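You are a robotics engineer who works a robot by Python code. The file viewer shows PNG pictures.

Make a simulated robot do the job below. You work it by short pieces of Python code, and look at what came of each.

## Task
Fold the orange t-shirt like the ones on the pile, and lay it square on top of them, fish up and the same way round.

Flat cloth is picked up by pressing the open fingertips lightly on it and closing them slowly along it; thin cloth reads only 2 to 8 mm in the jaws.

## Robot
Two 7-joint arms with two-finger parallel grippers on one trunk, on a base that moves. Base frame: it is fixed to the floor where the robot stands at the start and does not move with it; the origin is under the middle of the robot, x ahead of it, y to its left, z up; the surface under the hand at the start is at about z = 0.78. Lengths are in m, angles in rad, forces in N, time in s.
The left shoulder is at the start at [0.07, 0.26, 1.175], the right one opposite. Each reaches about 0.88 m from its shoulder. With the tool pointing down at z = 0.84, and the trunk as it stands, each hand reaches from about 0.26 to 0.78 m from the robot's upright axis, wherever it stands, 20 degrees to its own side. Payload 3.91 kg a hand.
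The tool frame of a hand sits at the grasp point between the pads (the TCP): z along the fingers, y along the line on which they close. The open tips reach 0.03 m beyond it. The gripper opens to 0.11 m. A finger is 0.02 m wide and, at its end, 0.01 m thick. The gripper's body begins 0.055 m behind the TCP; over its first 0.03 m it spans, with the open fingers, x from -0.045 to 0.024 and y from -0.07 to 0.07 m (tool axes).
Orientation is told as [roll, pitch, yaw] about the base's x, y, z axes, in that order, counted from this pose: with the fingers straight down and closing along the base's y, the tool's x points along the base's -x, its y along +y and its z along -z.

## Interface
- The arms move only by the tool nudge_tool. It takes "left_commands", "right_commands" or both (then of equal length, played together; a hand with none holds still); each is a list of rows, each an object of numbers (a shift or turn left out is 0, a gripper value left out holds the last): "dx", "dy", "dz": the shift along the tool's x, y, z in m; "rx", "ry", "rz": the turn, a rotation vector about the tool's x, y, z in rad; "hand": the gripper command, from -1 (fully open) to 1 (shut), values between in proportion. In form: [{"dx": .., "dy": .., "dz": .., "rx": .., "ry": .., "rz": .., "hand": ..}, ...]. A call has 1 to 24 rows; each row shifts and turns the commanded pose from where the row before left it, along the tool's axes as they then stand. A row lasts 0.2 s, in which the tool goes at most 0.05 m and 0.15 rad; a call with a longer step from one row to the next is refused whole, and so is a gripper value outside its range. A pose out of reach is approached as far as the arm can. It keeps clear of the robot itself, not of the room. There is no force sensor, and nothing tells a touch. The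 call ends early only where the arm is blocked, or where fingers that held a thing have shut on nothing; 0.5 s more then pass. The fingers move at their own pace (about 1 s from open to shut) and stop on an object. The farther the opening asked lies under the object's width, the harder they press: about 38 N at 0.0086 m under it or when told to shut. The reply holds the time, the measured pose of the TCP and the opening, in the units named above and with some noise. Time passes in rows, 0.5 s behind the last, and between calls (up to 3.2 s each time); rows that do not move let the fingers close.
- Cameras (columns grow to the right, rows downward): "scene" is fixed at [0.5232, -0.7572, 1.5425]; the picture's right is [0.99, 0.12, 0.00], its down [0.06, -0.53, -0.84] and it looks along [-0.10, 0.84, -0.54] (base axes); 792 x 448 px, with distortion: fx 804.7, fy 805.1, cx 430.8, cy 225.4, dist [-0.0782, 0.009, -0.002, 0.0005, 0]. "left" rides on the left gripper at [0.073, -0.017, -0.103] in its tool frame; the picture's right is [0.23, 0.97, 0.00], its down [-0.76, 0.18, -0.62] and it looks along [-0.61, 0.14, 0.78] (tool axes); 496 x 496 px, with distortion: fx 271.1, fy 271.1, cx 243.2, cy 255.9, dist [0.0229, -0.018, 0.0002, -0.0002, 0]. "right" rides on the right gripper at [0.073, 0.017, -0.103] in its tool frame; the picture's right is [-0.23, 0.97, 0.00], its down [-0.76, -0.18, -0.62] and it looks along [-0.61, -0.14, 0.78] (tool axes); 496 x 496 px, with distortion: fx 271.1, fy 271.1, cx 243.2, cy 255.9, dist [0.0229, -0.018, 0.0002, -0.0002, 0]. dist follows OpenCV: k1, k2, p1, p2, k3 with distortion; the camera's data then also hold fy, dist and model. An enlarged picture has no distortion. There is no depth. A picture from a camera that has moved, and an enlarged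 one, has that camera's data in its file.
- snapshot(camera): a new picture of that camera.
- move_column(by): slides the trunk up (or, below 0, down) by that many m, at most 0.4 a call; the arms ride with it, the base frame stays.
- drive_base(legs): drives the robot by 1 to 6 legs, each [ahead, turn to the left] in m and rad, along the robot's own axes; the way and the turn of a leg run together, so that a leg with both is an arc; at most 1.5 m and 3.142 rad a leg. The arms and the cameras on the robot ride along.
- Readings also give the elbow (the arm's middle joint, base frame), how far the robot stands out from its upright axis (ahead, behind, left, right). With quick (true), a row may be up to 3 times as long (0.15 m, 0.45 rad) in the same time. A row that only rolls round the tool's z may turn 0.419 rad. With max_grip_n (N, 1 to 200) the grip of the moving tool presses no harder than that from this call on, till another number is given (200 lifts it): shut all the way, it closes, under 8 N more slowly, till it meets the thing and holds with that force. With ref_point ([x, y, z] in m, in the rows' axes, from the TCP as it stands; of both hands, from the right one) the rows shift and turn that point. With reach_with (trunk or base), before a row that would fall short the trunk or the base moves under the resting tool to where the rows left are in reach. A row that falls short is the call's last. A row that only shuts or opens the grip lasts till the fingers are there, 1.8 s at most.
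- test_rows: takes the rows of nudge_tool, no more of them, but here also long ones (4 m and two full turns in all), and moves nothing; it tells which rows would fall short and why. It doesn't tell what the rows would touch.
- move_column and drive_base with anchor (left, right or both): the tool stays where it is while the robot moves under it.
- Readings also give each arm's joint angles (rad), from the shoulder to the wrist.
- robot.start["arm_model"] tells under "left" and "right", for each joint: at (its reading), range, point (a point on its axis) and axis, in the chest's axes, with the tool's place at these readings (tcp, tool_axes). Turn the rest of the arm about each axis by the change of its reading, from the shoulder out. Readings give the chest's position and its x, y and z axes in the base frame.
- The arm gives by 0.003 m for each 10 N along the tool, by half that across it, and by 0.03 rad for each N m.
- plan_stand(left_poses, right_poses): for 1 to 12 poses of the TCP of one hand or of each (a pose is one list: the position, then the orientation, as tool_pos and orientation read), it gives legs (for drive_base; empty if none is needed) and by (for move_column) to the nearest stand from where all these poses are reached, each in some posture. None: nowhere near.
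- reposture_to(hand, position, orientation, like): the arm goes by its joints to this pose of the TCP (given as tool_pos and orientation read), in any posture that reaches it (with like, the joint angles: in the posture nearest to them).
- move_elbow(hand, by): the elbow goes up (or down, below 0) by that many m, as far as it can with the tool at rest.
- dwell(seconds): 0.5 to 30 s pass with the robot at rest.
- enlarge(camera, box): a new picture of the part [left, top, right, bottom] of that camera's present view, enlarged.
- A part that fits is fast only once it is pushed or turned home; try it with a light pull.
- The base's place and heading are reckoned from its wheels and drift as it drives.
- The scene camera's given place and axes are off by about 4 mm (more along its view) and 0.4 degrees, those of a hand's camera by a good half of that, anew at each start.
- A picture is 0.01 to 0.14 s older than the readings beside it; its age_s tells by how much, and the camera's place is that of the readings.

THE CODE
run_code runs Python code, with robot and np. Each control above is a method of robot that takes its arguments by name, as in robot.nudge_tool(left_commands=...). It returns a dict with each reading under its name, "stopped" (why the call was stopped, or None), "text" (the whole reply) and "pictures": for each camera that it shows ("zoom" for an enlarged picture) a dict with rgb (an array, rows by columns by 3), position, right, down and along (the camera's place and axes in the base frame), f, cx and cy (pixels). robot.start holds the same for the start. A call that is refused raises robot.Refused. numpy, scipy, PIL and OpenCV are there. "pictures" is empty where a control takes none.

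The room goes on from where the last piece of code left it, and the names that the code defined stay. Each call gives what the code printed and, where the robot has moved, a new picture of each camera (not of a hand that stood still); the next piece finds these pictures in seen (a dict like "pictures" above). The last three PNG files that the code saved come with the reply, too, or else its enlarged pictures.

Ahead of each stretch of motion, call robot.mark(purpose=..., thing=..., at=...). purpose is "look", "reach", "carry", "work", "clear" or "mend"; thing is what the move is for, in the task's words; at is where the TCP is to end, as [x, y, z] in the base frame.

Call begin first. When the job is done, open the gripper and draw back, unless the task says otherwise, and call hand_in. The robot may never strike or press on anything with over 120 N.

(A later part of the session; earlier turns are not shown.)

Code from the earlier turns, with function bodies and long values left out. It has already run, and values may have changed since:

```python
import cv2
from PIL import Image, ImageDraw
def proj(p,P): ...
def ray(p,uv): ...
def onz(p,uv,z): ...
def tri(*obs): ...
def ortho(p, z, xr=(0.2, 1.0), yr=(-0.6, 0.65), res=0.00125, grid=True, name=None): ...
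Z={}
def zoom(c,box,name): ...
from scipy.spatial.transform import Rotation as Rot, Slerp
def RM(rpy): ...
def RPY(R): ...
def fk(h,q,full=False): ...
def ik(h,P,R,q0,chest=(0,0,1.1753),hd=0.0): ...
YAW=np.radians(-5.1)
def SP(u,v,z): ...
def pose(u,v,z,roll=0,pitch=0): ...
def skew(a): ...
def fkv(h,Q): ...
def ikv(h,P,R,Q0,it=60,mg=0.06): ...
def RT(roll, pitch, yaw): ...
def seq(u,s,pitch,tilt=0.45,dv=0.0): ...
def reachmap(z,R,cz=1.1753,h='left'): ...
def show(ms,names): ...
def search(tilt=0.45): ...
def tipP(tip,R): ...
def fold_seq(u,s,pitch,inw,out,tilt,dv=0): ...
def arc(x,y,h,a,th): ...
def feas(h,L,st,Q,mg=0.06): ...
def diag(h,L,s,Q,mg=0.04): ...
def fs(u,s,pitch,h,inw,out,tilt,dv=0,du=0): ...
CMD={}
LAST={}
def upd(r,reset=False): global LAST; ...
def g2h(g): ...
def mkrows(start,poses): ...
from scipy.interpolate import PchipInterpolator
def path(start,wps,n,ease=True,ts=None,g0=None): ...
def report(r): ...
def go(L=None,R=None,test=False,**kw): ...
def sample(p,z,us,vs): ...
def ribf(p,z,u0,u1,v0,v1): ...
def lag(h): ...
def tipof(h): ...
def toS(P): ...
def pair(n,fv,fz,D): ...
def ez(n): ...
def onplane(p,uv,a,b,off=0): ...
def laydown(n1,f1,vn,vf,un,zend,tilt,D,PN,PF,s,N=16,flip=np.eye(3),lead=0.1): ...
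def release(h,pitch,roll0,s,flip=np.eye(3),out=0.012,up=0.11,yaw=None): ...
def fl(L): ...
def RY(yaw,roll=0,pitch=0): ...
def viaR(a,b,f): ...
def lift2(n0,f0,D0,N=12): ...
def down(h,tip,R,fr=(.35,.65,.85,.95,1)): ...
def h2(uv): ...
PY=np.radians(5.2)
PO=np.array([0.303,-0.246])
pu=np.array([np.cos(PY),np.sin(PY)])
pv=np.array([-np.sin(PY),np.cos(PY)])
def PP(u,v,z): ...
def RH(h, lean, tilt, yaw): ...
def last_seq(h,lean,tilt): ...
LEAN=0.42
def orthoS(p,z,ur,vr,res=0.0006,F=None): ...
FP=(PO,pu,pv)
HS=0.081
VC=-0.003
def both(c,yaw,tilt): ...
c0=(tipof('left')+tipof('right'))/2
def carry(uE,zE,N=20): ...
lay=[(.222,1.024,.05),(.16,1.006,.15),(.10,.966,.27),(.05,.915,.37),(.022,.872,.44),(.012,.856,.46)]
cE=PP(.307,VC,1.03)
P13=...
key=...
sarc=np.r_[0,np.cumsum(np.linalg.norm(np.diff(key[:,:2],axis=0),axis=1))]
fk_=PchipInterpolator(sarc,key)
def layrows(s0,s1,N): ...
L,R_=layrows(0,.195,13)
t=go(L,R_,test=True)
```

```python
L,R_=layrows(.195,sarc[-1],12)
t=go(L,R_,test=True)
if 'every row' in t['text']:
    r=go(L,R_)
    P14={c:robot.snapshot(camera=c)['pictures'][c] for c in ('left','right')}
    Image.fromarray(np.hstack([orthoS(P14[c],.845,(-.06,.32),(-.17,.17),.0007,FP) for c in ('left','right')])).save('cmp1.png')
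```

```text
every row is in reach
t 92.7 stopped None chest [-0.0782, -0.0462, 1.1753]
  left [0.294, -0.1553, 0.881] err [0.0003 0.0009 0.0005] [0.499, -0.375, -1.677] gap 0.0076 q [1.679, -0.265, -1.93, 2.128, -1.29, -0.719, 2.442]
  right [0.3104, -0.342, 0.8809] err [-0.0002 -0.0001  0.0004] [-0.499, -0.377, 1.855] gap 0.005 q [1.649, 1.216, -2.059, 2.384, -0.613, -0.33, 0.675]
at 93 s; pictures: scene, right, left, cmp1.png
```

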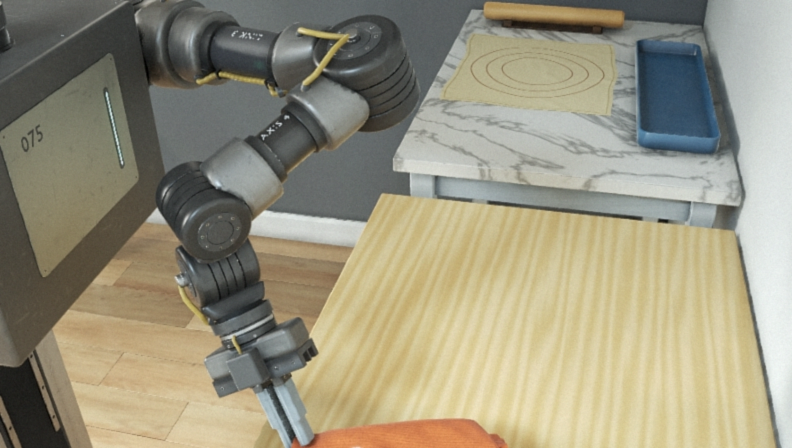

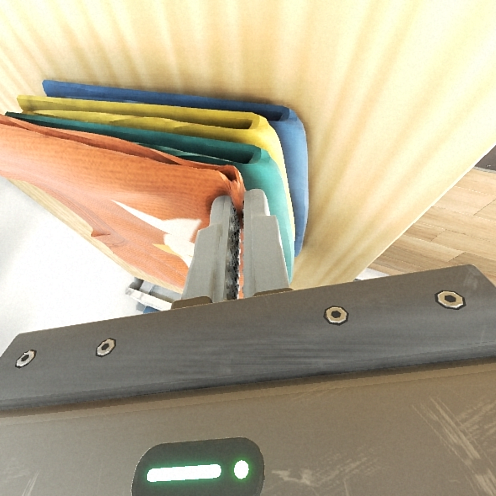

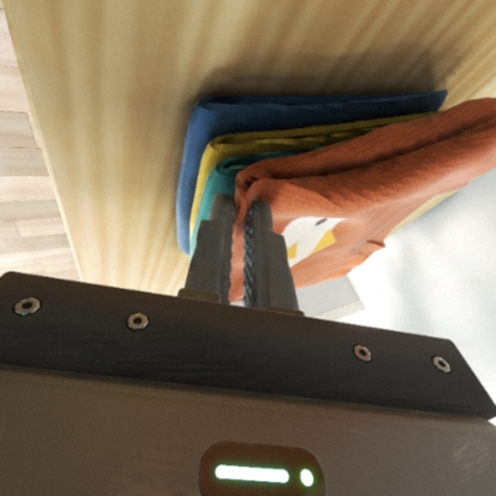

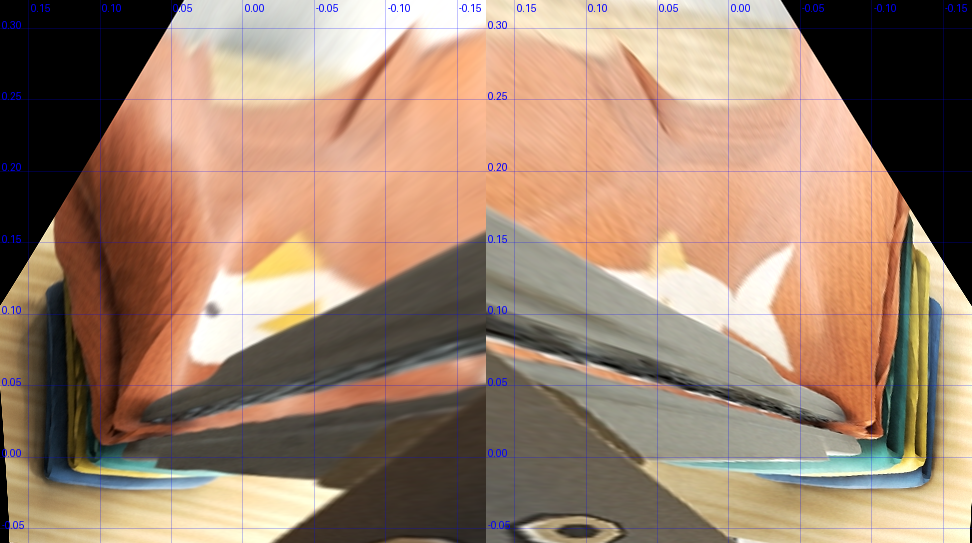

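```python
S14=dict(seen)
zoom('left',[190,70,496,330],'z1');zoom('right',[0,70,300,330],'z2');zoom('scene',[270,380,530,448],'z3')
def toP(P): d=np.array(P[:2])-PO; return np.array([d@pu,d@pv,P[2]])
```

```text
at 93 s; pictures: z1.png, z2.png, z3.png
```

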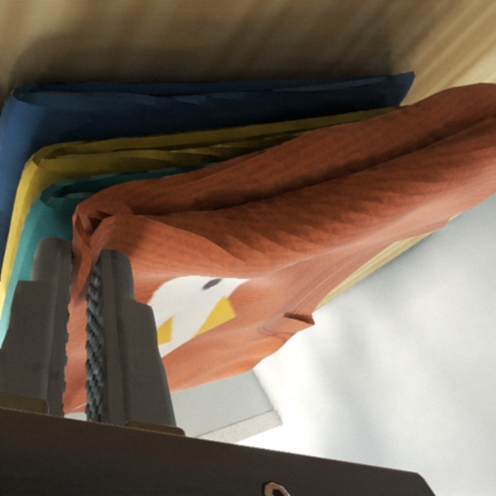

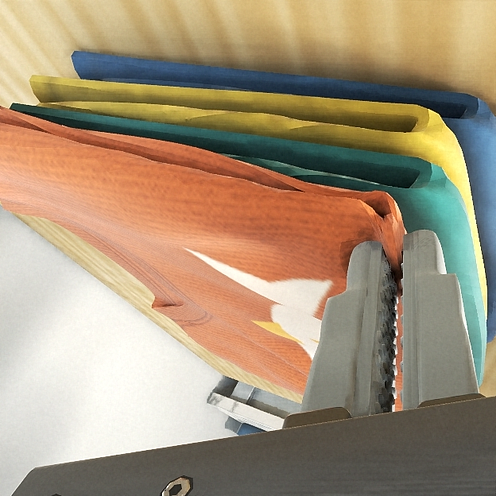

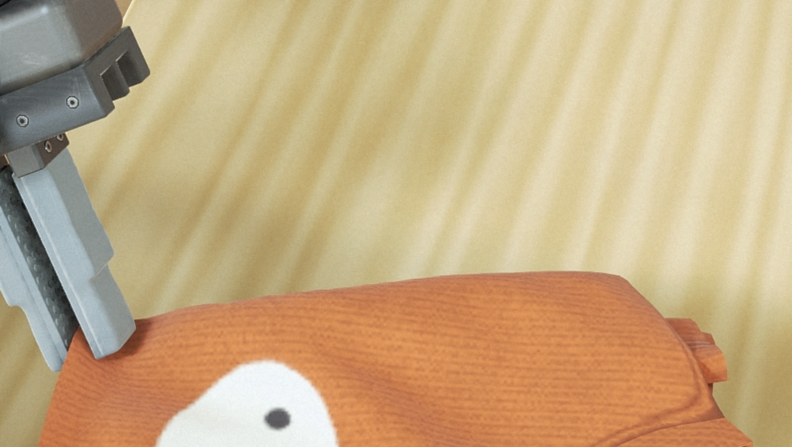

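```python
z1,z2,z3=Z['z1'],Z['z2'],Z['z3']
for nm,obs in (('eye',[(z1,(211,283)),(z3,(277,418))]),('fin tip',[(z1,(236,317)),(z2,(252,321))]),('far-left sh',[(z1,(496,150)),(z3,(618,275))])):
    X,e=tri(*obs);print(nm,np.round(toP(X),3),np.round(e,1))
for z in (.84,.85,.86,.87):
    print(z,'scene',[np.round(toP(x)[:2],3).tolist() for x in onz(z3,[(618,275),(400,283),(725,365),(690,320),(722,415)],z)])
    print('    collarR (left cam)',np.round(toP(onz(z1,[(314,323)],z)[0])[:2],3),'collarL (right cam)',np.round(toP(onz(z2,[(152,306)],z)[0])[:2],3),'tail',np.round(toP(onz(z2,[(184,248)],z)[0])[:2],3))
print('finger check',proj(z3,tipof('left')))
print('teal near edge',[np.round(toP(x),3) for x in onz(z2,[(462,220),(478,300)],.828)],[np.round(toP(x),3) for x in onz(z1,[(25,230),(8,310)],.828)])
```

```text
eye [0.08  0.055 0.861] [7.2 8.6]
fin tip [ 0.126 -0.     0.859] [0.6 0.6]
far-left sh [0.2   0.116 0.863] [31.9 26.2]
0.84 scene [[0.205, 0.15], [0.12, 0.143], [0.244, 0.105], [0.232, 0.127], [0.242, 0.081]]
    collarR (left cam) [ 0.322 -0.135] collarL (right cam) [0.303 0.086] tail [ 0.162 -0.035]
0.85 scene [[0.205, 0.14], [0.121, 0.134], [0.243, 0.096], [0.231, 0.118], [0.241, 0.073]]
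    collarR (left cam) [ 0.282 -0.098] collarL (right cam) [0.264 0.053] tail [ 0.139 -0.054]
0.86 scene [[0.204, 0.13], [0.122, 0.124], [0.242, 0.087], [0.231, 0.109], [0.24, 0.064]]
    collarR (left cam) [ 0.242 -0.061] collarL (right cam) [0.225 0.021] tail [ 0.116 -0.073]
0.87 scene [[0.204, 0.121], [0.123, 0.115], [0.241, 0.078], [0.23, 0.099], [0.239, 0.055]]
    collarR (left cam) [ 0.201 -0.024] collarL (right cam) [ 0.187 -0.011] tail [ 0.093 -0.092]
finger check [ 89.17045263 379.11648714]
teal near edge [array([-0.   , -0.078,  0.828]), array([-0.003, -0.024,  0.828])] [array([0.   , 0.068, 0.828]), array([-0.003,  0.009,  0.828])]
at 93 s; pictures: none, as the robot has not moved
```

```python
L=[];R_=[]
for s in (.3,.7,1,1):
    a,b_=both(PP(.011-.007*s,VC-.004*s,.856-.001*s),PY,.46);L.append(a);R_.append(b_)
uR,vR_=.004,VC-.004
L2=[];R2=[]
for du,dz,tl,g,spread in ((0,0,.46,.028,0),(0,.002,.46,.04,0),(-.003,.008,.44,.05,.001),(-.007,.02,.40,.058,.003),(-.01,.04,.32,.06,.006),(-.008,.07,.2,.06,.01)):
    for h,s,Lx in (('left',1,L2),('right',-1,R2)):
        R=RH(h,LEAN,tl,PY);Lx.append((tipP(PP(uR+du,vR_+s*(HS+spread),.855+dz),R),R,g))
t=go(L+L2,R_+R2,test=True)
if 'every row' in t['text']:
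    robot.mark(purpose='carry',thing='orange t-shirt, square on the pile',at=[float(x) for x in L[-1][0]])
    r=go(L[:3],R_[:3])
    robot.mark(purpose='clear',thing='orange t-shirt on the pile',at=[float(x) for x in L2[-1][0]])
    # rise on and stand the hands upright beside the pile
    for Lx,h,s in ((L2,'left',1),(R2,'right',-1)):
        Rf=RH(h,0.0,0,PY);Lx+=path(Lx[-1][:2],[(tipP(PP(.10,s*.15,1.03),Rf),Rf)],7)
    t=go(L2,R2,test=True)
    if 'every row' in t['text']: r=go(L2,R2)
```

```text
every row is in reach
t 93.7 stopped None chest [-0.0782, -0.046, 1.1761]
  left [0.2879, -0.1598, 0.8802] err [0.0008 0.0011 0.0007] [0.499, -0.375, -1.675] gap 0.0079 q [1.733, -0.314, -1.981, 2.126, -1.227, -0.705, 2.484]
  right [0.3045, -0.3463, 0.8803] err [0.0005 0.0003 0.0008] [-0.499, -0.377, 1.857] gap 0.005 q [1.644, 1.241, -2.063, 2.393, -0.609, -0.328, 0.654]
every row is in reach
t 97.3 stopped None chest [-0.0785, -0.046, 1.1752]
  left [0.3892, -0.0855, 1.0605] err [0.0002 0.0021 0.0005] [-0.003, 0.0, -1.482] gap 0.0608 q [2.15, -0.038, -1.873, 1.66, -1.19, 0.552, 1.859]
  right [0.4156, -0.3868, 1.0606] err [-0.0006 -0.0005  0.0006] [0.0, -0.004, 1.66] gap 0.0612 q [2.264, 0.646, -2.183, 1.833, -1.276, 0.48, 0.948]
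at 97 s; pictures: scene, right, left
```

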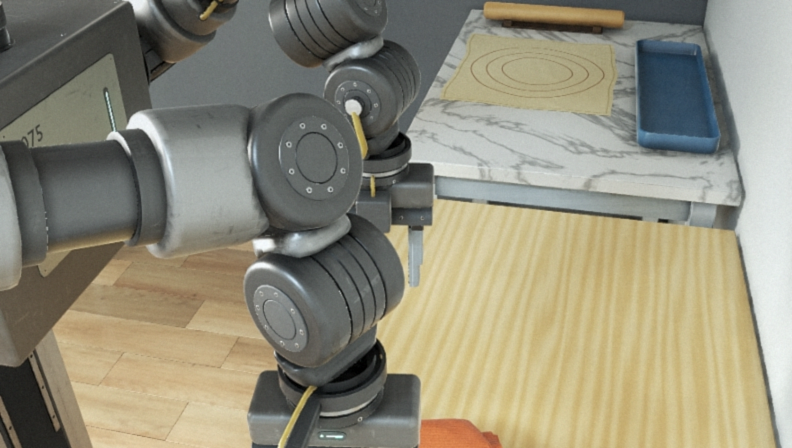

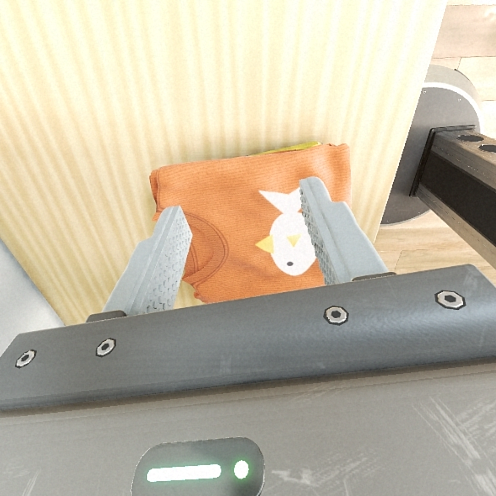

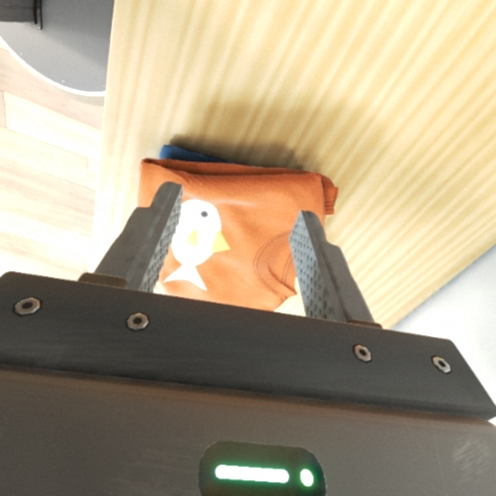

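```python
S15=dict(seen)
zoom('left',[120,120,360,340],'z1');zoom('right',[130,110,370,330],'z2')
teal=[(-0.002,.092),(.21,.095),(.24,.052),(.228,0),(.241,-.055),(.215,-.1),(0.002,-.1),(-.003,0),(-0.002,.092)]
ims=[]
for p in (Z['z1'],Z['z2']):
    im=orthoS(p,.85,(-.06,.32),(-.17,.17),.00055,FP);I=Image.fromarray(im);D=ImageDraw.Draw(I)
    D.line([((.17-v)/.00055,(.32-u)/.00055) for u,v in teal],fill=(0,200,200),width=1);ims.append(np.array(I))
Image.fromarray(np.hstack(ims)).save('cmp1.png')
```

```text
at 97 s; pictures: z1.png, z2.png, cmp1.png
```

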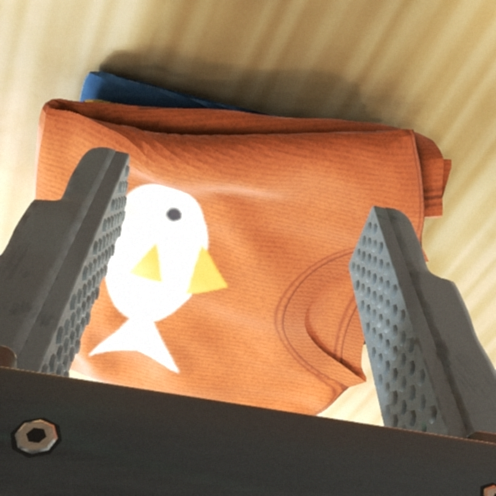

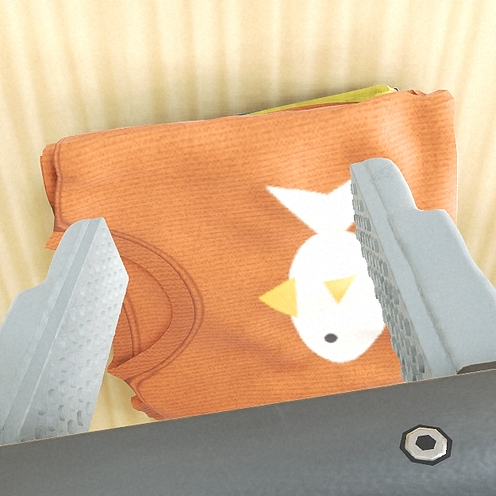

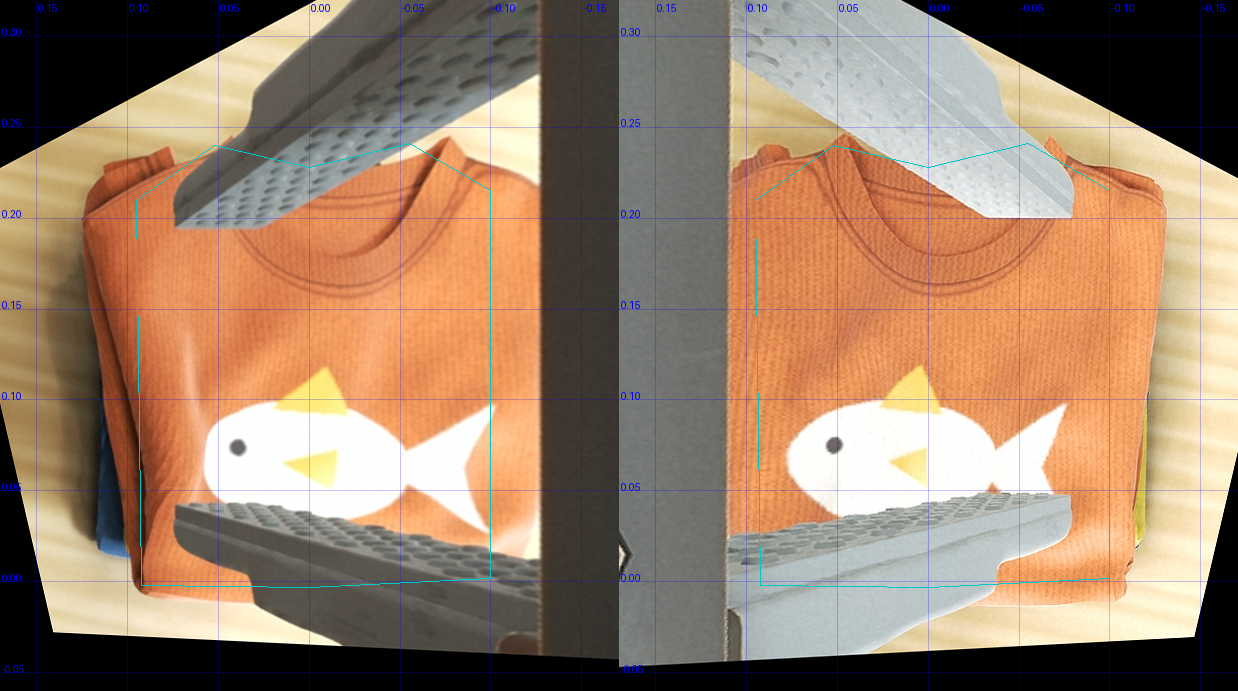

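```python
pu3=np.r_[pu,0];pv3=np.r_[pv,0];up=np.array([0,0,1.])
def RS(h,lean,cam,rot=0.0,yw=0.0):
    s=1 if h=='left' else -1
    z=-s*pv3*np.cos(lean)-up*np.sin(lean);x=cam*pu3;y=np.cross(z,x)
    R=np.stack([x,y,z],1)
    return Rot.from_rotvec(up*yw).as_matrix()@Rot.from_rotvec(-pv3*rot).as_matrix()@R
def nup(R): return R[:,1]*np.sign(R[2,1])
def lowtip(P,R,g): return np.array(P)-0.03*R[:,2]+nup(R)*g/2   # TCP for the lower pad's tip at P
ch=LAST['chest position'];s3=(ch[0],ch[1],-0.054,1.1755)
def mend_seq(h,lean,cam):
    s=1 if h=='left' else -1;R=RS(h,lean,cam);L=[]
    for u,v,z,g in ((.06,.16,.88,.06),(.06,.12,.85,.06),(.02,.035,.856,.06),(.11,.035,.98,.05),(.22,.035,1.07,.02),(.29,.035,1.05,.01),(.11,.035,.98,.01),(.005,.035,.857,.01),(.005,.14,.87,.05)):
        L.append((lowtip(PP(u,s*v,z),R,g),R))
    return L
seeds=[np.array(x) for x in ([1.9,0.1,-1.9,1.8,-1.15,0.1,0],[1.2,0.6,-1.5,1.5,0,0.5,0],[0.8,0.5,-0.8,1.5,0.3,-0.8,0],[1.5,0.8,-2,1.5,0.3,1,0])]
for h in ('left','right'):
  for cam in (1,-1):
    for lean in (.15,.3):
      best=None
      for sd in seeds:
        for q7 in (-1.5,0,1.5):
          Q=sd.copy();Q[6]=q7;C=Rot.from_euler('z',s3[2]).as_matrix();E=[];Qs=[]
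          for P,R in mend_seq(h,lean,cam):
            Q,e=ikv(h,(C.T@(P-np.array([s3[0],s3[1],s3[3]])))[None],(C.T@R)[None],Q,it=40,mg=.04);Q=Q[0];E.append(e[0]);Qs.append(Q)
          if best is None or sum(E)<best[0]-1e-4: best=(sum(E),E,Qs)
      print(h,'cam',cam,'lean',lean,np.round(best[1],3),np.round(best[2][1],2),np.round(best[2][5],2))
# finger profile from the hand camera
p=Z['r_hem'];
```

```text
left cam 1 lean 0.15 [0. 0. 0. 0. 0. 0. 0. 0. 0.] [ 0.79  0.61 -1.38  1.97 -0.18  0.01 -0.7 ] [ 1.31  0.27 -1.26  1.2  -0.47  0.42 -0.43]
left cam 1 lean 0.3 [0. 0. 0. 0. 0. 0. 0. 0. 0.] [ 0.87  0.59 -1.37  2.02 -0.33 -0.14 -0.59] [ 1.4   0.25 -1.27  1.18 -0.62  0.37 -0.41]
left cam -1 lean 0.15 [0. 0. 0. 0. 0. 0. 0. 0. 0.] [ 0.77  0.61 -1.35  1.97 -0.21  0.01  2.43] [ 1.31  0.27 -1.23  1.2  -0.49  0.42  2.7 ]
left cam -1 lean 0.3 [0. 0. 0. 0. 0. 0. 0. 0. 0.] [ 0.84  0.58 -1.32  2.01 -0.37 -0.14  2.54] [ 1.38  0.24 -1.23  1.18 -0.66  0.36  2.7 ]
right cam 1 lean 0.15 [0. 0. 0. 0. 0. 0. 0. 0. 0.] [ 1.12  1.06 -1.59  1.42 -0.57  1.22 -1.02] [ 1.55  0.45 -1.73  0.61 -0.61  1.53 -0.72]
right cam 1 lean 0.3 [0. 0. 0. 0. 0. 0. 0. 0. 0.] [ 1.22  1.08 -1.66  1.51 -0.63  1.06 -1.01] [ 1.63  0.44 -1.84  0.65 -0.69  1.47 -0.77]
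right cam -1 lean 0.15 [0. 0. 0. 0. 0. 0. 0. 0. 0.] [ 1.11  1.05 -1.57  1.41 -0.61  1.22  2.09] [ 1.55  0.44 -1.73  0.6  -0.63  1.54  2.4 ]
right cam -1 lean 0.3 [0. 0. 0. 0. 0. 0. 0. 0. 0.] [ 1.19  1.08 -1.6   1.5  -0.69  1.06  2.1 ] [ 1.64  0.42 -1.85  0.63 -0.73  1.48  2.32]
at 97 s; pictures: none, as the robot has not moved
```

```python
pz=zoom('right',[280,160,400,290],'z1')
P0=np.array(LAST['right_tool_pos']);Rr=RM(LAST['right_orientation'])
res=0.0002
ys=np.arange(0.02,0.08,res);zs=np.arange(0.04,-0.07,-res);Zz,Yy=np.meshgrid(zs,ys,indexing='ij')
W=P0+0.01*Rr[:,0]+Yy[...,None]*Rr[:,1]+Zz[...,None]*Rr[:,2]
uv=proj(pz,W).astype(np.float32);I=Image.fromarray(cv2.remap(pz['rgb'],uv[...,0],uv[...,1],cv2.INTER_CUBIC));D=ImageDraw.Draw(I,'RGBA')
for y in np.arange(.02,.08,.01): D.line([((y-.02)/res,0),((y-.02)/res,len(zs))],fill=(0,0,255,70));D.text(((y-.02)/res+2,2),'%.2f'%y,fill=(0,0,255,255))
for z in np.arange(.03,-.07,-.01): D.line([(0,(.04-z)/res),(len(ys),(.04-z)/res)],fill=(0,0,255,70));D.text((2,(.04-z)/res-10),'%.2f'%z,fill=(0,0,255,255))
I.save('finger.png');print(LAST['right_finger_gap'])
```

```text
0.0612
at 97 s; pictures: z1.png, finger.png
```

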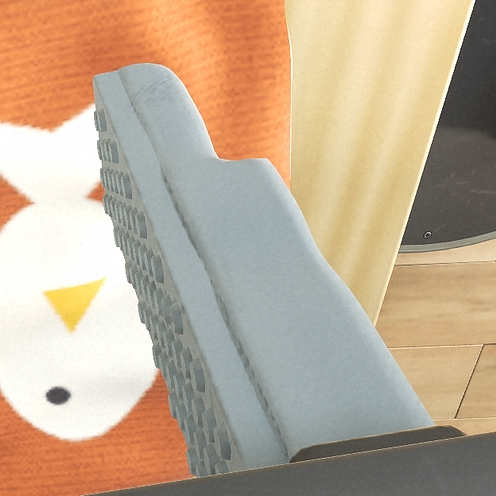

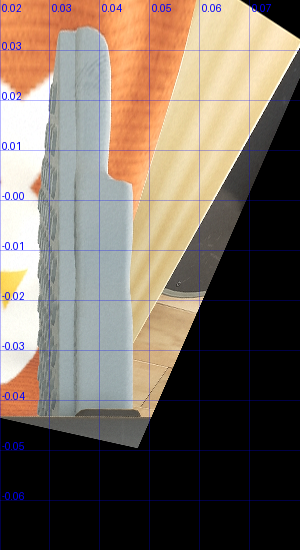

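```python
LN=0.2;GM=0.06
RSL=RS('left',LN,1);RSR=RS('right',LN,1)
def pre(h,R,v): 
    s=1 if h=='left' else -1
    Pe=lowtip(PP(.065,v,.856),R,GM)
    return path(CMD[h],[(PP(.085,v+s*.04,.985),viaR(CMD[h][1],R,.62)),(Pe+s*pv3*.008+up*.022,viaR(CMD[h][1],R,.95)),(Pe,R)],20,ts=[0,.57,.88,1],ease=False)
L=pre('left',RSL,.15);R_=pre('right',RSR,-.155)
print(max(np.linalg.norm([x['rx'],x['ry'],x['rz']]) for x in mkrows(CMD['left'],L)+mkrows(CMD['right'],R_)))
t=go(L,R_,test=True)
t2=go(L[3::4]+mend_seq('left',LN,1)[1:],R_[3::4]+mend_seq('right',LN,1)[1:],test=True)
```

```text
0.10784950184796886
every row is in reach
every row is in reach
at 97 s; pictures: scene
```

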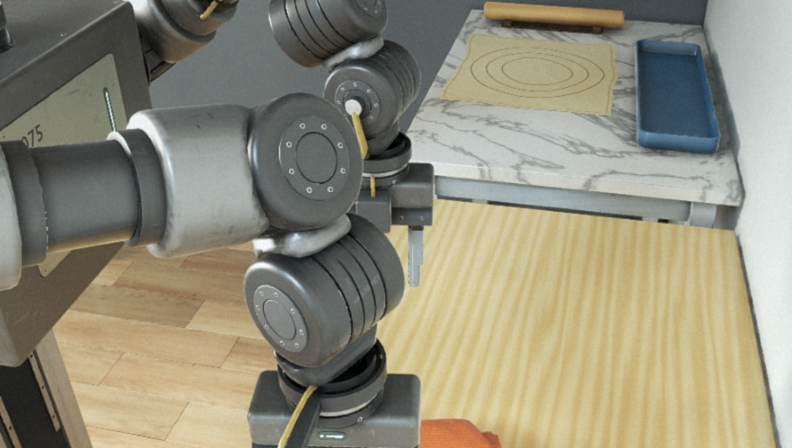

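```python
robot.mark(purpose='mend',thing='orange t-shirt, side folds that rolled outward',at=[float(x) for x in L[-1][0]])
r=go(L,R_);print(r['left_elbow'],r['right_elbow'])
zoom('left',[60,0,420,300],'z1');zoom('right',[60,0,420,300],'z2')
```

```text
t 102.0 stopped stopped in row 20 (right hand): the arm was blocked; the commanded pose is now the measured one chest [-0.0836, -0.0414, 1.1764]
  left [0.3477, -0.0609, 0.8947] err [-0.0043  0.0065  0.0033] [1.365, -0.004, -3.044] gap 0.0608 q [1.08, 0.696, -1.77, 2.035, 0.063, -0.002, -0.569]
  right [0.384, -0.4175, 0.9047] err [0.0001 0.0003 0.0133] [-1.354, 0.019, -3.065] gap 0.0612 q [1.421, 1.077, -2.094, 1.395, -0.023, 1.29, -0.67]
clock: 102.0
left_tool_pos: [0.3477, -0.0609, 0.8947]
left_orientation: [1.365, -0.004, -3.044]
left_finger_gap: 0.0608
left_joint angles: [1.08, 0.696, -1.77, 2.035, 0.063, -0.002, -0.569]
left_elbow: [0.288, 0.414, 1.025]
right_tool_pos: [0.384, -0.4175, 0.9047]
right_orientation: [-1.354, 0.019, -3.065]
right_finger_gap: 0.0612
right_joint angles: [1.421, 1.077, -2.094, 1.395, -0.023, 1.29, -0.67]
right_elbow: [0.157, -0.641, 1.131]
left joints allow a turn about the tool's z of: [2.443, -3.665]
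right joints allow a turn about the tool's z of: [4.538, -3.142]
trunk travel left (down, up): [-0.688, 0.252]
robot x, y, heading: [-0.0764, -0.044, -0.053]
stands out: [0.6, 0.28, 0.55, 0.65]
chest position: [-0.0836, -0.0414, 1.1764]
chest axes: [[0.9985, -0.0553, 0.0046], [0.0553, 0.9985, -0.0042], [-0.0044, 0.0044, 1.0]]
stopped in row 20 (right hand): the arm was blocked; the commanded pose is now the measured one
[0.288, 0.414, 1.025] [0.157, -0.641, 1.131]
at 102 s; pictures: scene, right, left, z1.png, z2.png
```

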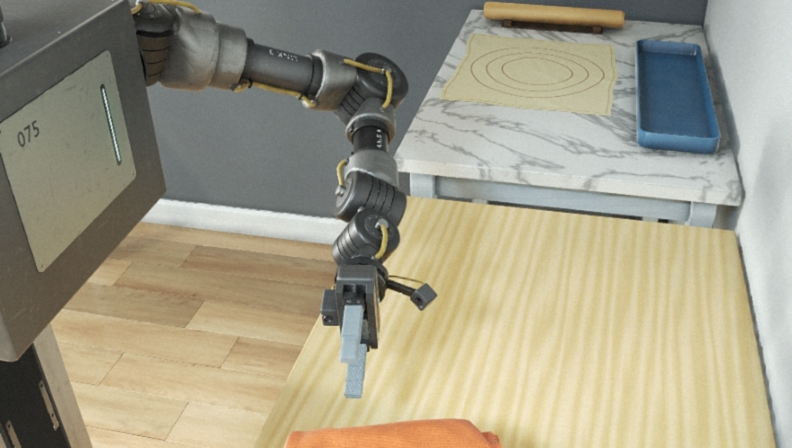

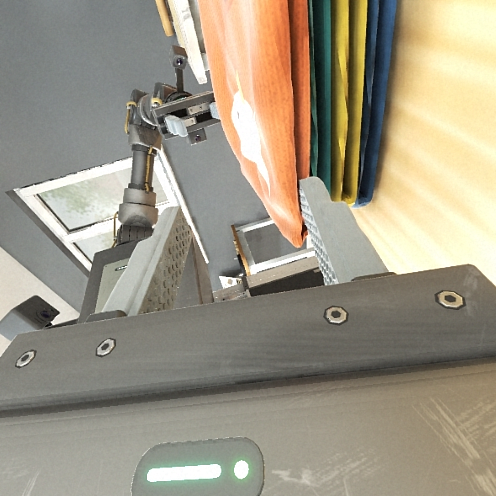

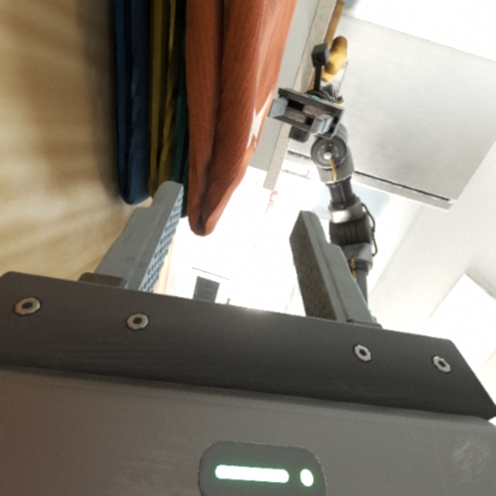

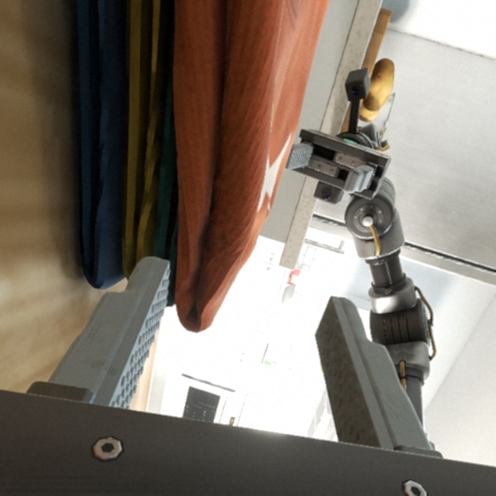

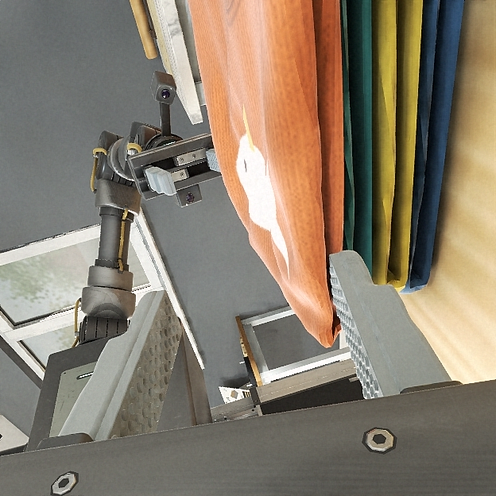

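```python
S16=dict(seen);Z['bl_l']=Z['z1'];Z['bl_r']=Z['z2'];QB=LAST['right_joint angles'];CB=(np.array(LAST['chest position']),np.array(LAST['chest axes']))
robot.mark(purpose='mend',thing='right arm, back off from what blocked it',at=[float(x) for x in CMD['right'][0]+[0,0,.04]])
r=go(None,[(CMD['right'][0]+[0,0,dz],CMD['right'][1]) for dz in (.012,.028,.04)])
print(r['chest axes'])
zoom('left',[250,40,450,300],'z1')
Image.fromarray(np.rot90(Z['z1']['rgb'],1)).resize((992,992),Image.BICUBIC).save('z1.png')
Image.fromarray(np.rot90(S16['left']['rgb'],1)).resize((992,992),Image.BICUBIC).save('z2.png')
P,R,pts=fk('right',QB,True);print(np.round(CB[0]+pts@CB[1],3))
```

```text
t 103.0 stopped None chest [-0.0783, -0.0467, 1.1769]
  left [0.3515, -0.0655, 0.8945] err [ 0.0038 -0.0046 -0.0002] [1.36, -0.009, -3.044] gap 0.0608 q [1.084, 0.696, -1.77, 2.039, 0.063, -0.005, -0.565]
  right [0.3879, -0.423, 0.9409] err [ 0.0039 -0.0055 -0.0038] [-1.356, 0.011, -3.068] gap 0.0612 q [1.532, 1.124, -2.108, 1.471, -0.089, 1.278, -0.642]
[[0.9984, -0.0557, -0.0004], [0.0557, 0.9984, 0.0005], [0.0004, -0.0006, 1.0]]
[[-0.024 -0.233  1.178]
 [-0.028 -0.305  1.178]
 [ 0.019 -0.408  1.171]
 [ 0.152 -0.636  1.134]
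 [ 0.339 -0.618  0.995]
 [ 0.397 -0.603  0.946]
 [ 0.394 -0.549  0.934]]
at 103 s; pictures: scene, right, left, z1.png, z2.png
```

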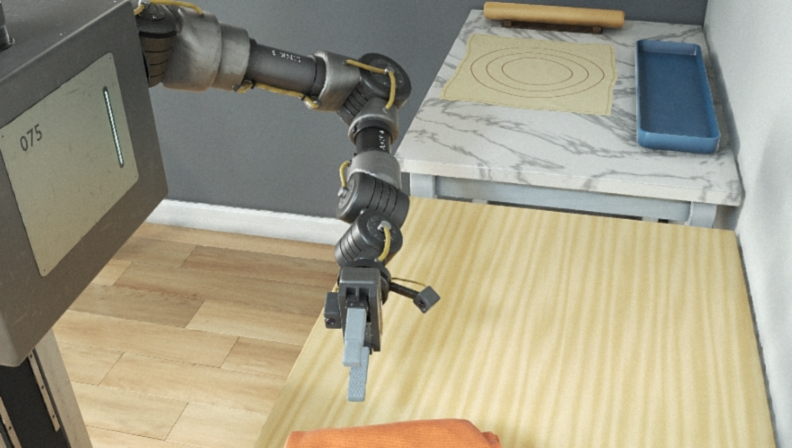

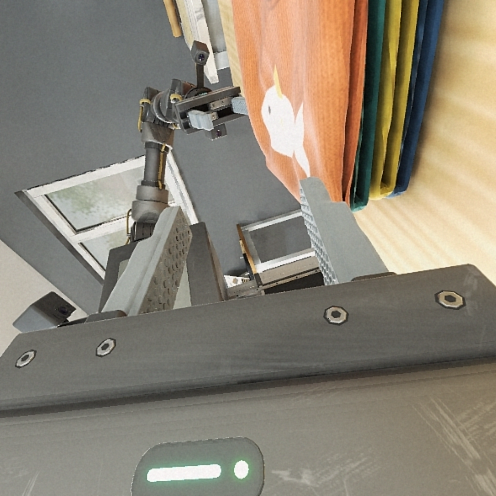

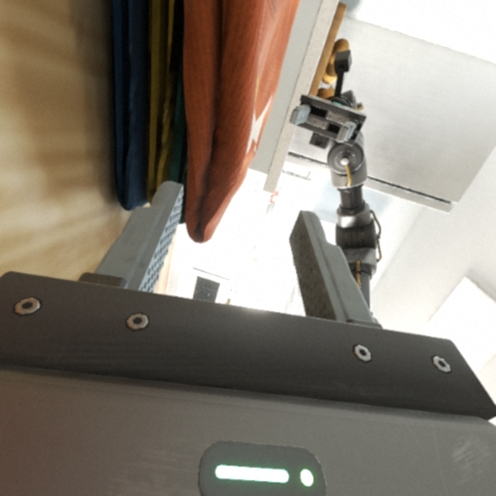

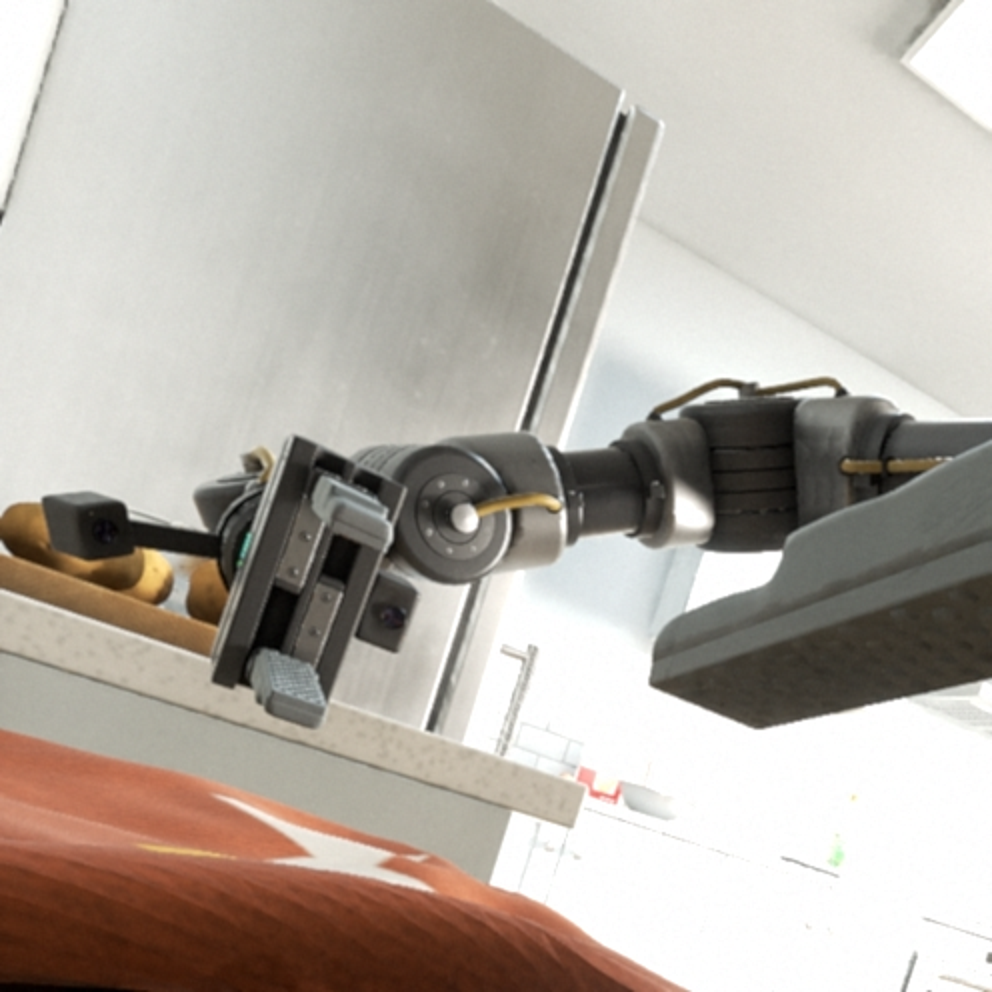

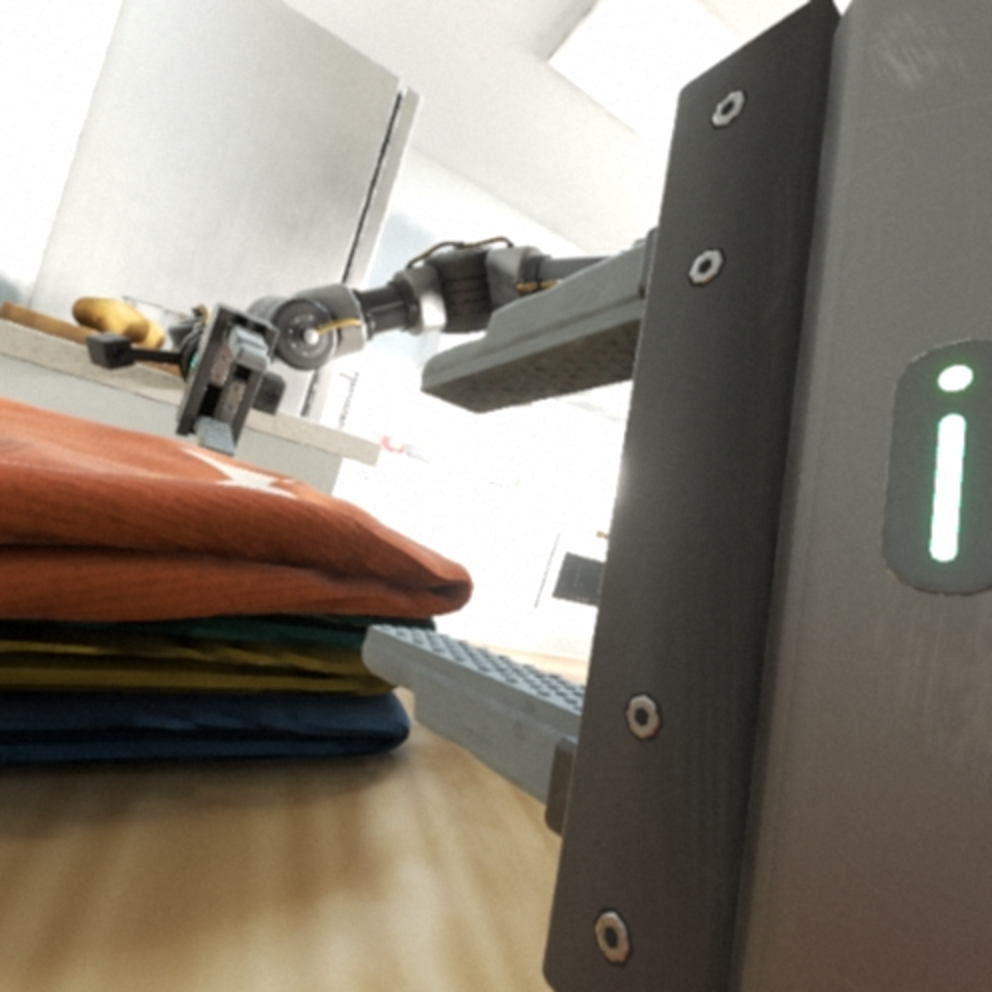

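```python
S17=dict(seen);Z['ctr']=Z['z1']
A=Image.fromarray(P13['left']['rgb'][150:330,0:340]).resize((1020,540),Image.BICUBIC);A.save('a.png')
B=Image.fromarray(S14['left']['rgb'][200:380,230:496]).resize((798,540),Image.BICUBIC);B.save('b.png')
zoom('left',[255,0,385,130],'z2');Z['board']=Z['z2']
Image.fromarray(np.rot90(Z['z2']['rgb'],1)).resize((992,992),Image.BICUBIC).save('c.png')
import os;os.remove('z2.png')
print(P13['left']['position'],S14['left']['position'],S17['left']['position'])
```

```text
[ 0.5752 -0.0207  1.1213] [ 0.2413 -0.0506  0.9307] [0.4149 0.0457 0.8988]
at 103 s; pictures: a.png, b.png, c.png
```

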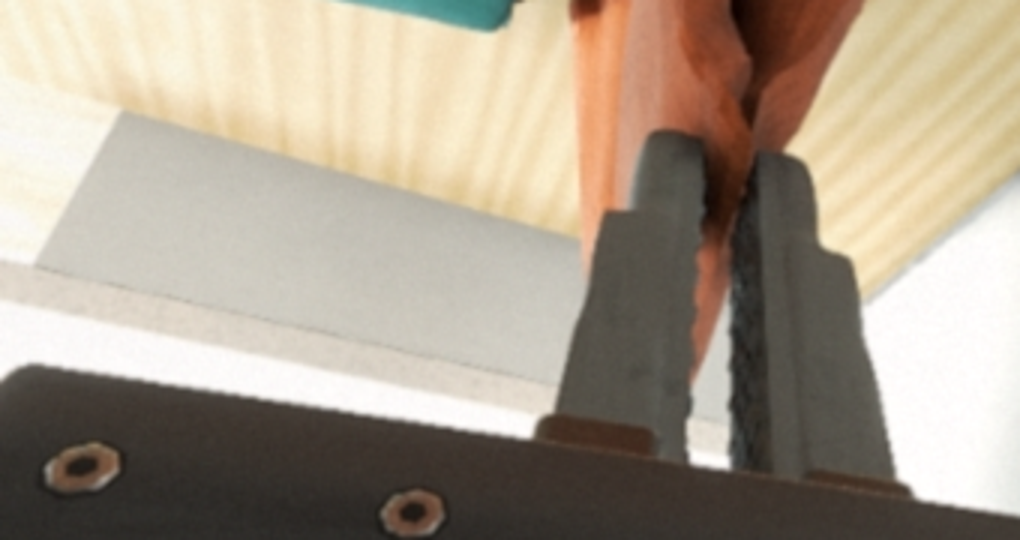

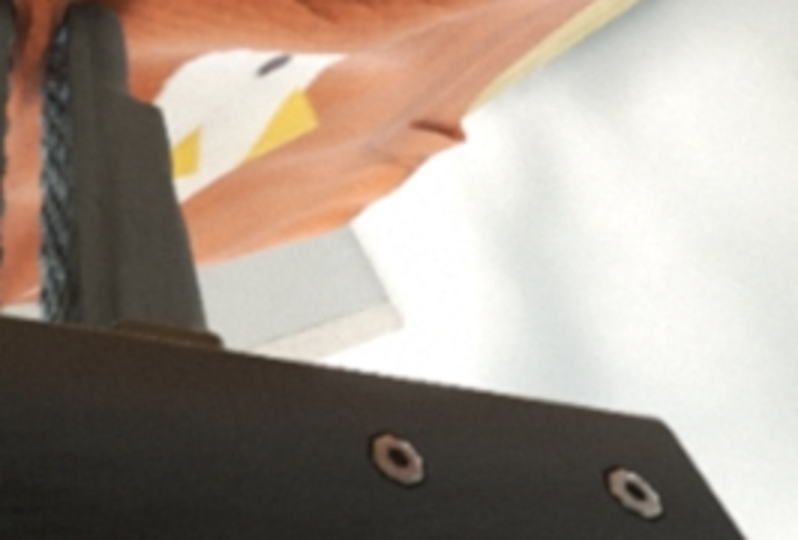

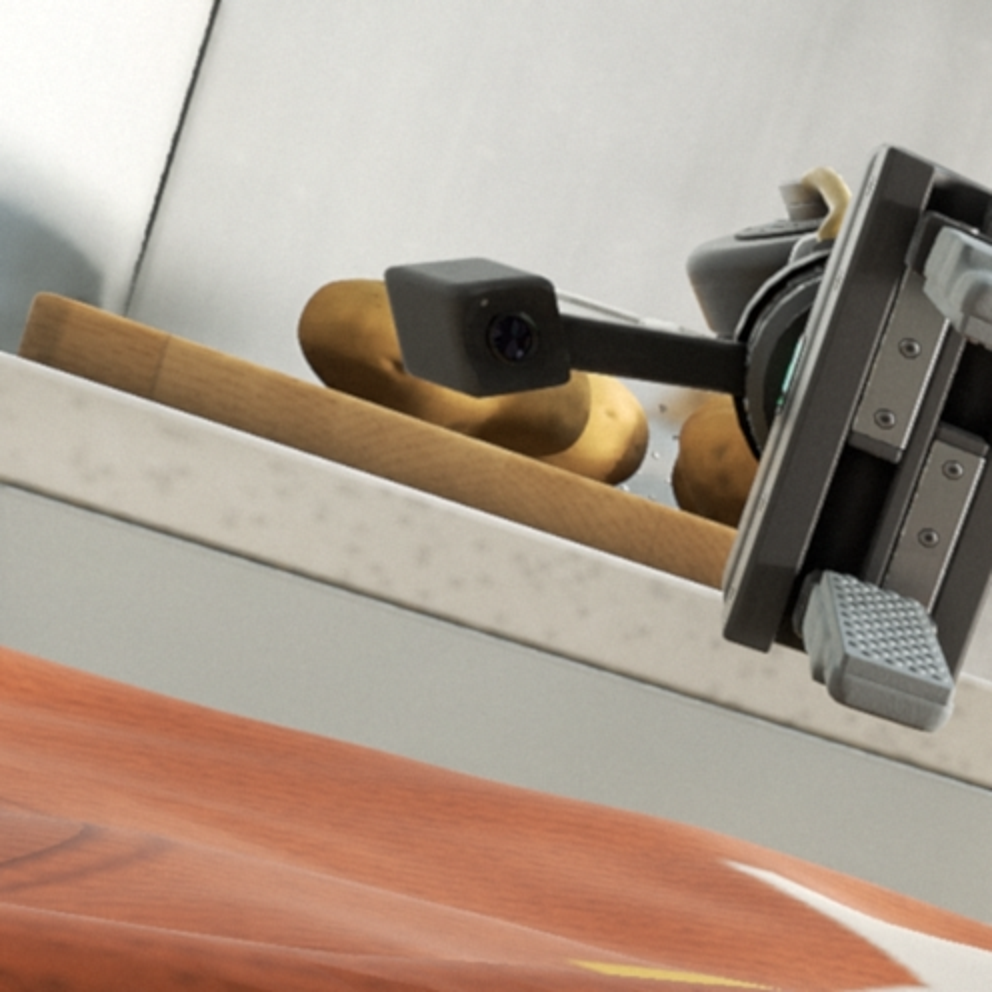

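```python
def unrot(uv,n=496):  # pixel in the rotated, doubled picture -> original zoom pixel
    x,y=(uv[0]+.5)/2-.5,(uv[1]+.5)/2-.5
    return (n-1-y,x)
def plane(p,uvs):
    d=ray(p,uvs);n=np.cross(d[0],d[-1]);n/=np.linalg.norm(n);return n,n@p['position']
nB,dB=plane(P13['left'],[(0/3,150+302/3),(545/3,150+415/3)])
def hit(p,uv,n,d0):
    d=ray(p,[uv])[0];return p['position']+d*(d0-n@p['position'])/(n@d)
for nm,p,uv in (('corner',Z['ctr'],(585,785)),('mid',Z['board'],(720,590)),('far',Z['board'],(0,352))):
    print(nm,np.round(hit(p,unrot(uv),nB,dB),3))
for y in (-0.64,-0.68,-0.72):
    print(y,[np.round(hit(Z['board'],unrot(uv),np.array([0,1.,0]),y),3).tolist() for uv in ((40,292),(735,528),(345,280),(720,400))])
print('table right edge',np.round(onz(P13['left'],[(125/3,150+110/3),(580/3,150+240/3)],.782),3))
for q,nm in ((QB,'blocked'),(LAST['right_joint angles'],'now')):
    P,R,pts=fk('right',q,True);ch=np.array(LAST['chest position']);ax=np.array(LAST['chest axes']);print(nm,np.round(ch+pts[3:]@ax,3))
```

```text
corner [ 0.208 -0.608  0.908]
mid [ 0.423 -0.618  0.909]
far [ 0.575 -0.63   0.909]
-0.64 [[0.574, -0.64, 0.926], [0.424, -0.64, 0.928], [0.52, -0.64, 0.954], [0.436, -0.64, 0.96]]
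-0.68 [[0.583, -0.68, 0.927], [0.425, -0.68, 0.929], [0.526, -0.68, 0.958], [0.438, -0.68, 0.963]]
-0.72 [[0.592, -0.72, 0.929], [0.425, -0.72, 0.931], [0.532, -0.72, 0.961], [0.439, -0.72, 0.967]]
table right edge [[ 0.281 -0.548  0.782]
 [ 0.59  -0.575  0.782]]
blocked [[ 0.157 -0.641  1.131]
 [ 0.343 -0.623  0.99 ]
 [ 0.401 -0.607  0.942]
 [ 0.398 -0.553  0.93 ]]
now [[ 0.145 -0.65   1.153]
 [ 0.342 -0.625  1.029]
 [ 0.401 -0.608  0.982]
 [ 0.397 -0.555  0.97 ]]
at 103 s; pictures: none, as the robot has not moved
```

```python
def sideview(p,vfun,ur=(-.04,.2),zr=(.79,.9),res=.00025,flip=False):
    us=np.arange(ur[0],ur[1],res);zs=np.arange(zr[1],zr[0],-res);Zz,U=np.meshgrid(zs,us,indexing='ij');V=vfun(U)
    P=np.stack([PO[0]+U*pu[0]+V*pv[0],PO[1]+U*pu[1]+V*pv[1],Zz],-1)
    uv=np.clip(proj(p,P),-1e4,1e4).astype(np.float32)
    im=cv2.remap(p['rgb'],uv[...,0],uv[...,1],cv2.INTER_CUBIC);I=Image.fromarray(im);D=ImageDraw.Draw(I,'RGBA')
    for u in np.arange(np.ceil(ur[0]/.02)*.02,ur[1],.02): x=(u-ur[0])/res;D.line([(x,0),(x,len(zs))],fill=(255,255,255,60));D.text((x+2,2),'%.2f'%u,fill=(0,0,255,255))
    for z in np.arange(zr[0]+.01,zr[1],.01): y=(zr[1]-z)/res;D.line([(0,y),(len(us),y)],fill=(255,255,255,60));D.text((2,y-10),'%.2f'%z,fill=(0,0,255,255))
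    return np.array(I)
zl=robot.enlarge(camera='left',box=[70,0,330,260])['pictures']['zoom'];zr_=robot.enlarge(camera='right',box=[190,0,450,260])['pictures']['zoom']
vl=lambda U:0.095+0.12*U;vr=lambda U:-0.106-0.11*U
A=sideview(zl,vl);A=np.clip(A*1.6,0,255).astype(np.uint8)
Image.fromarray(np.vstack([A,sideview(zr_,vr),sideview(Z['bl_r'],vr)])).save('side.png')
print(toP(zl['position']),toP(zr_['position']),toP(Z['bl_r']['position']))
```

```text
[0.13787699 0.28035769 0.8988    ] [ 0.14026607 -0.28920292  0.9465    ] [ 0.1374148  -0.28301905  0.9111    ]
at 103 s; pictures: side.png
```

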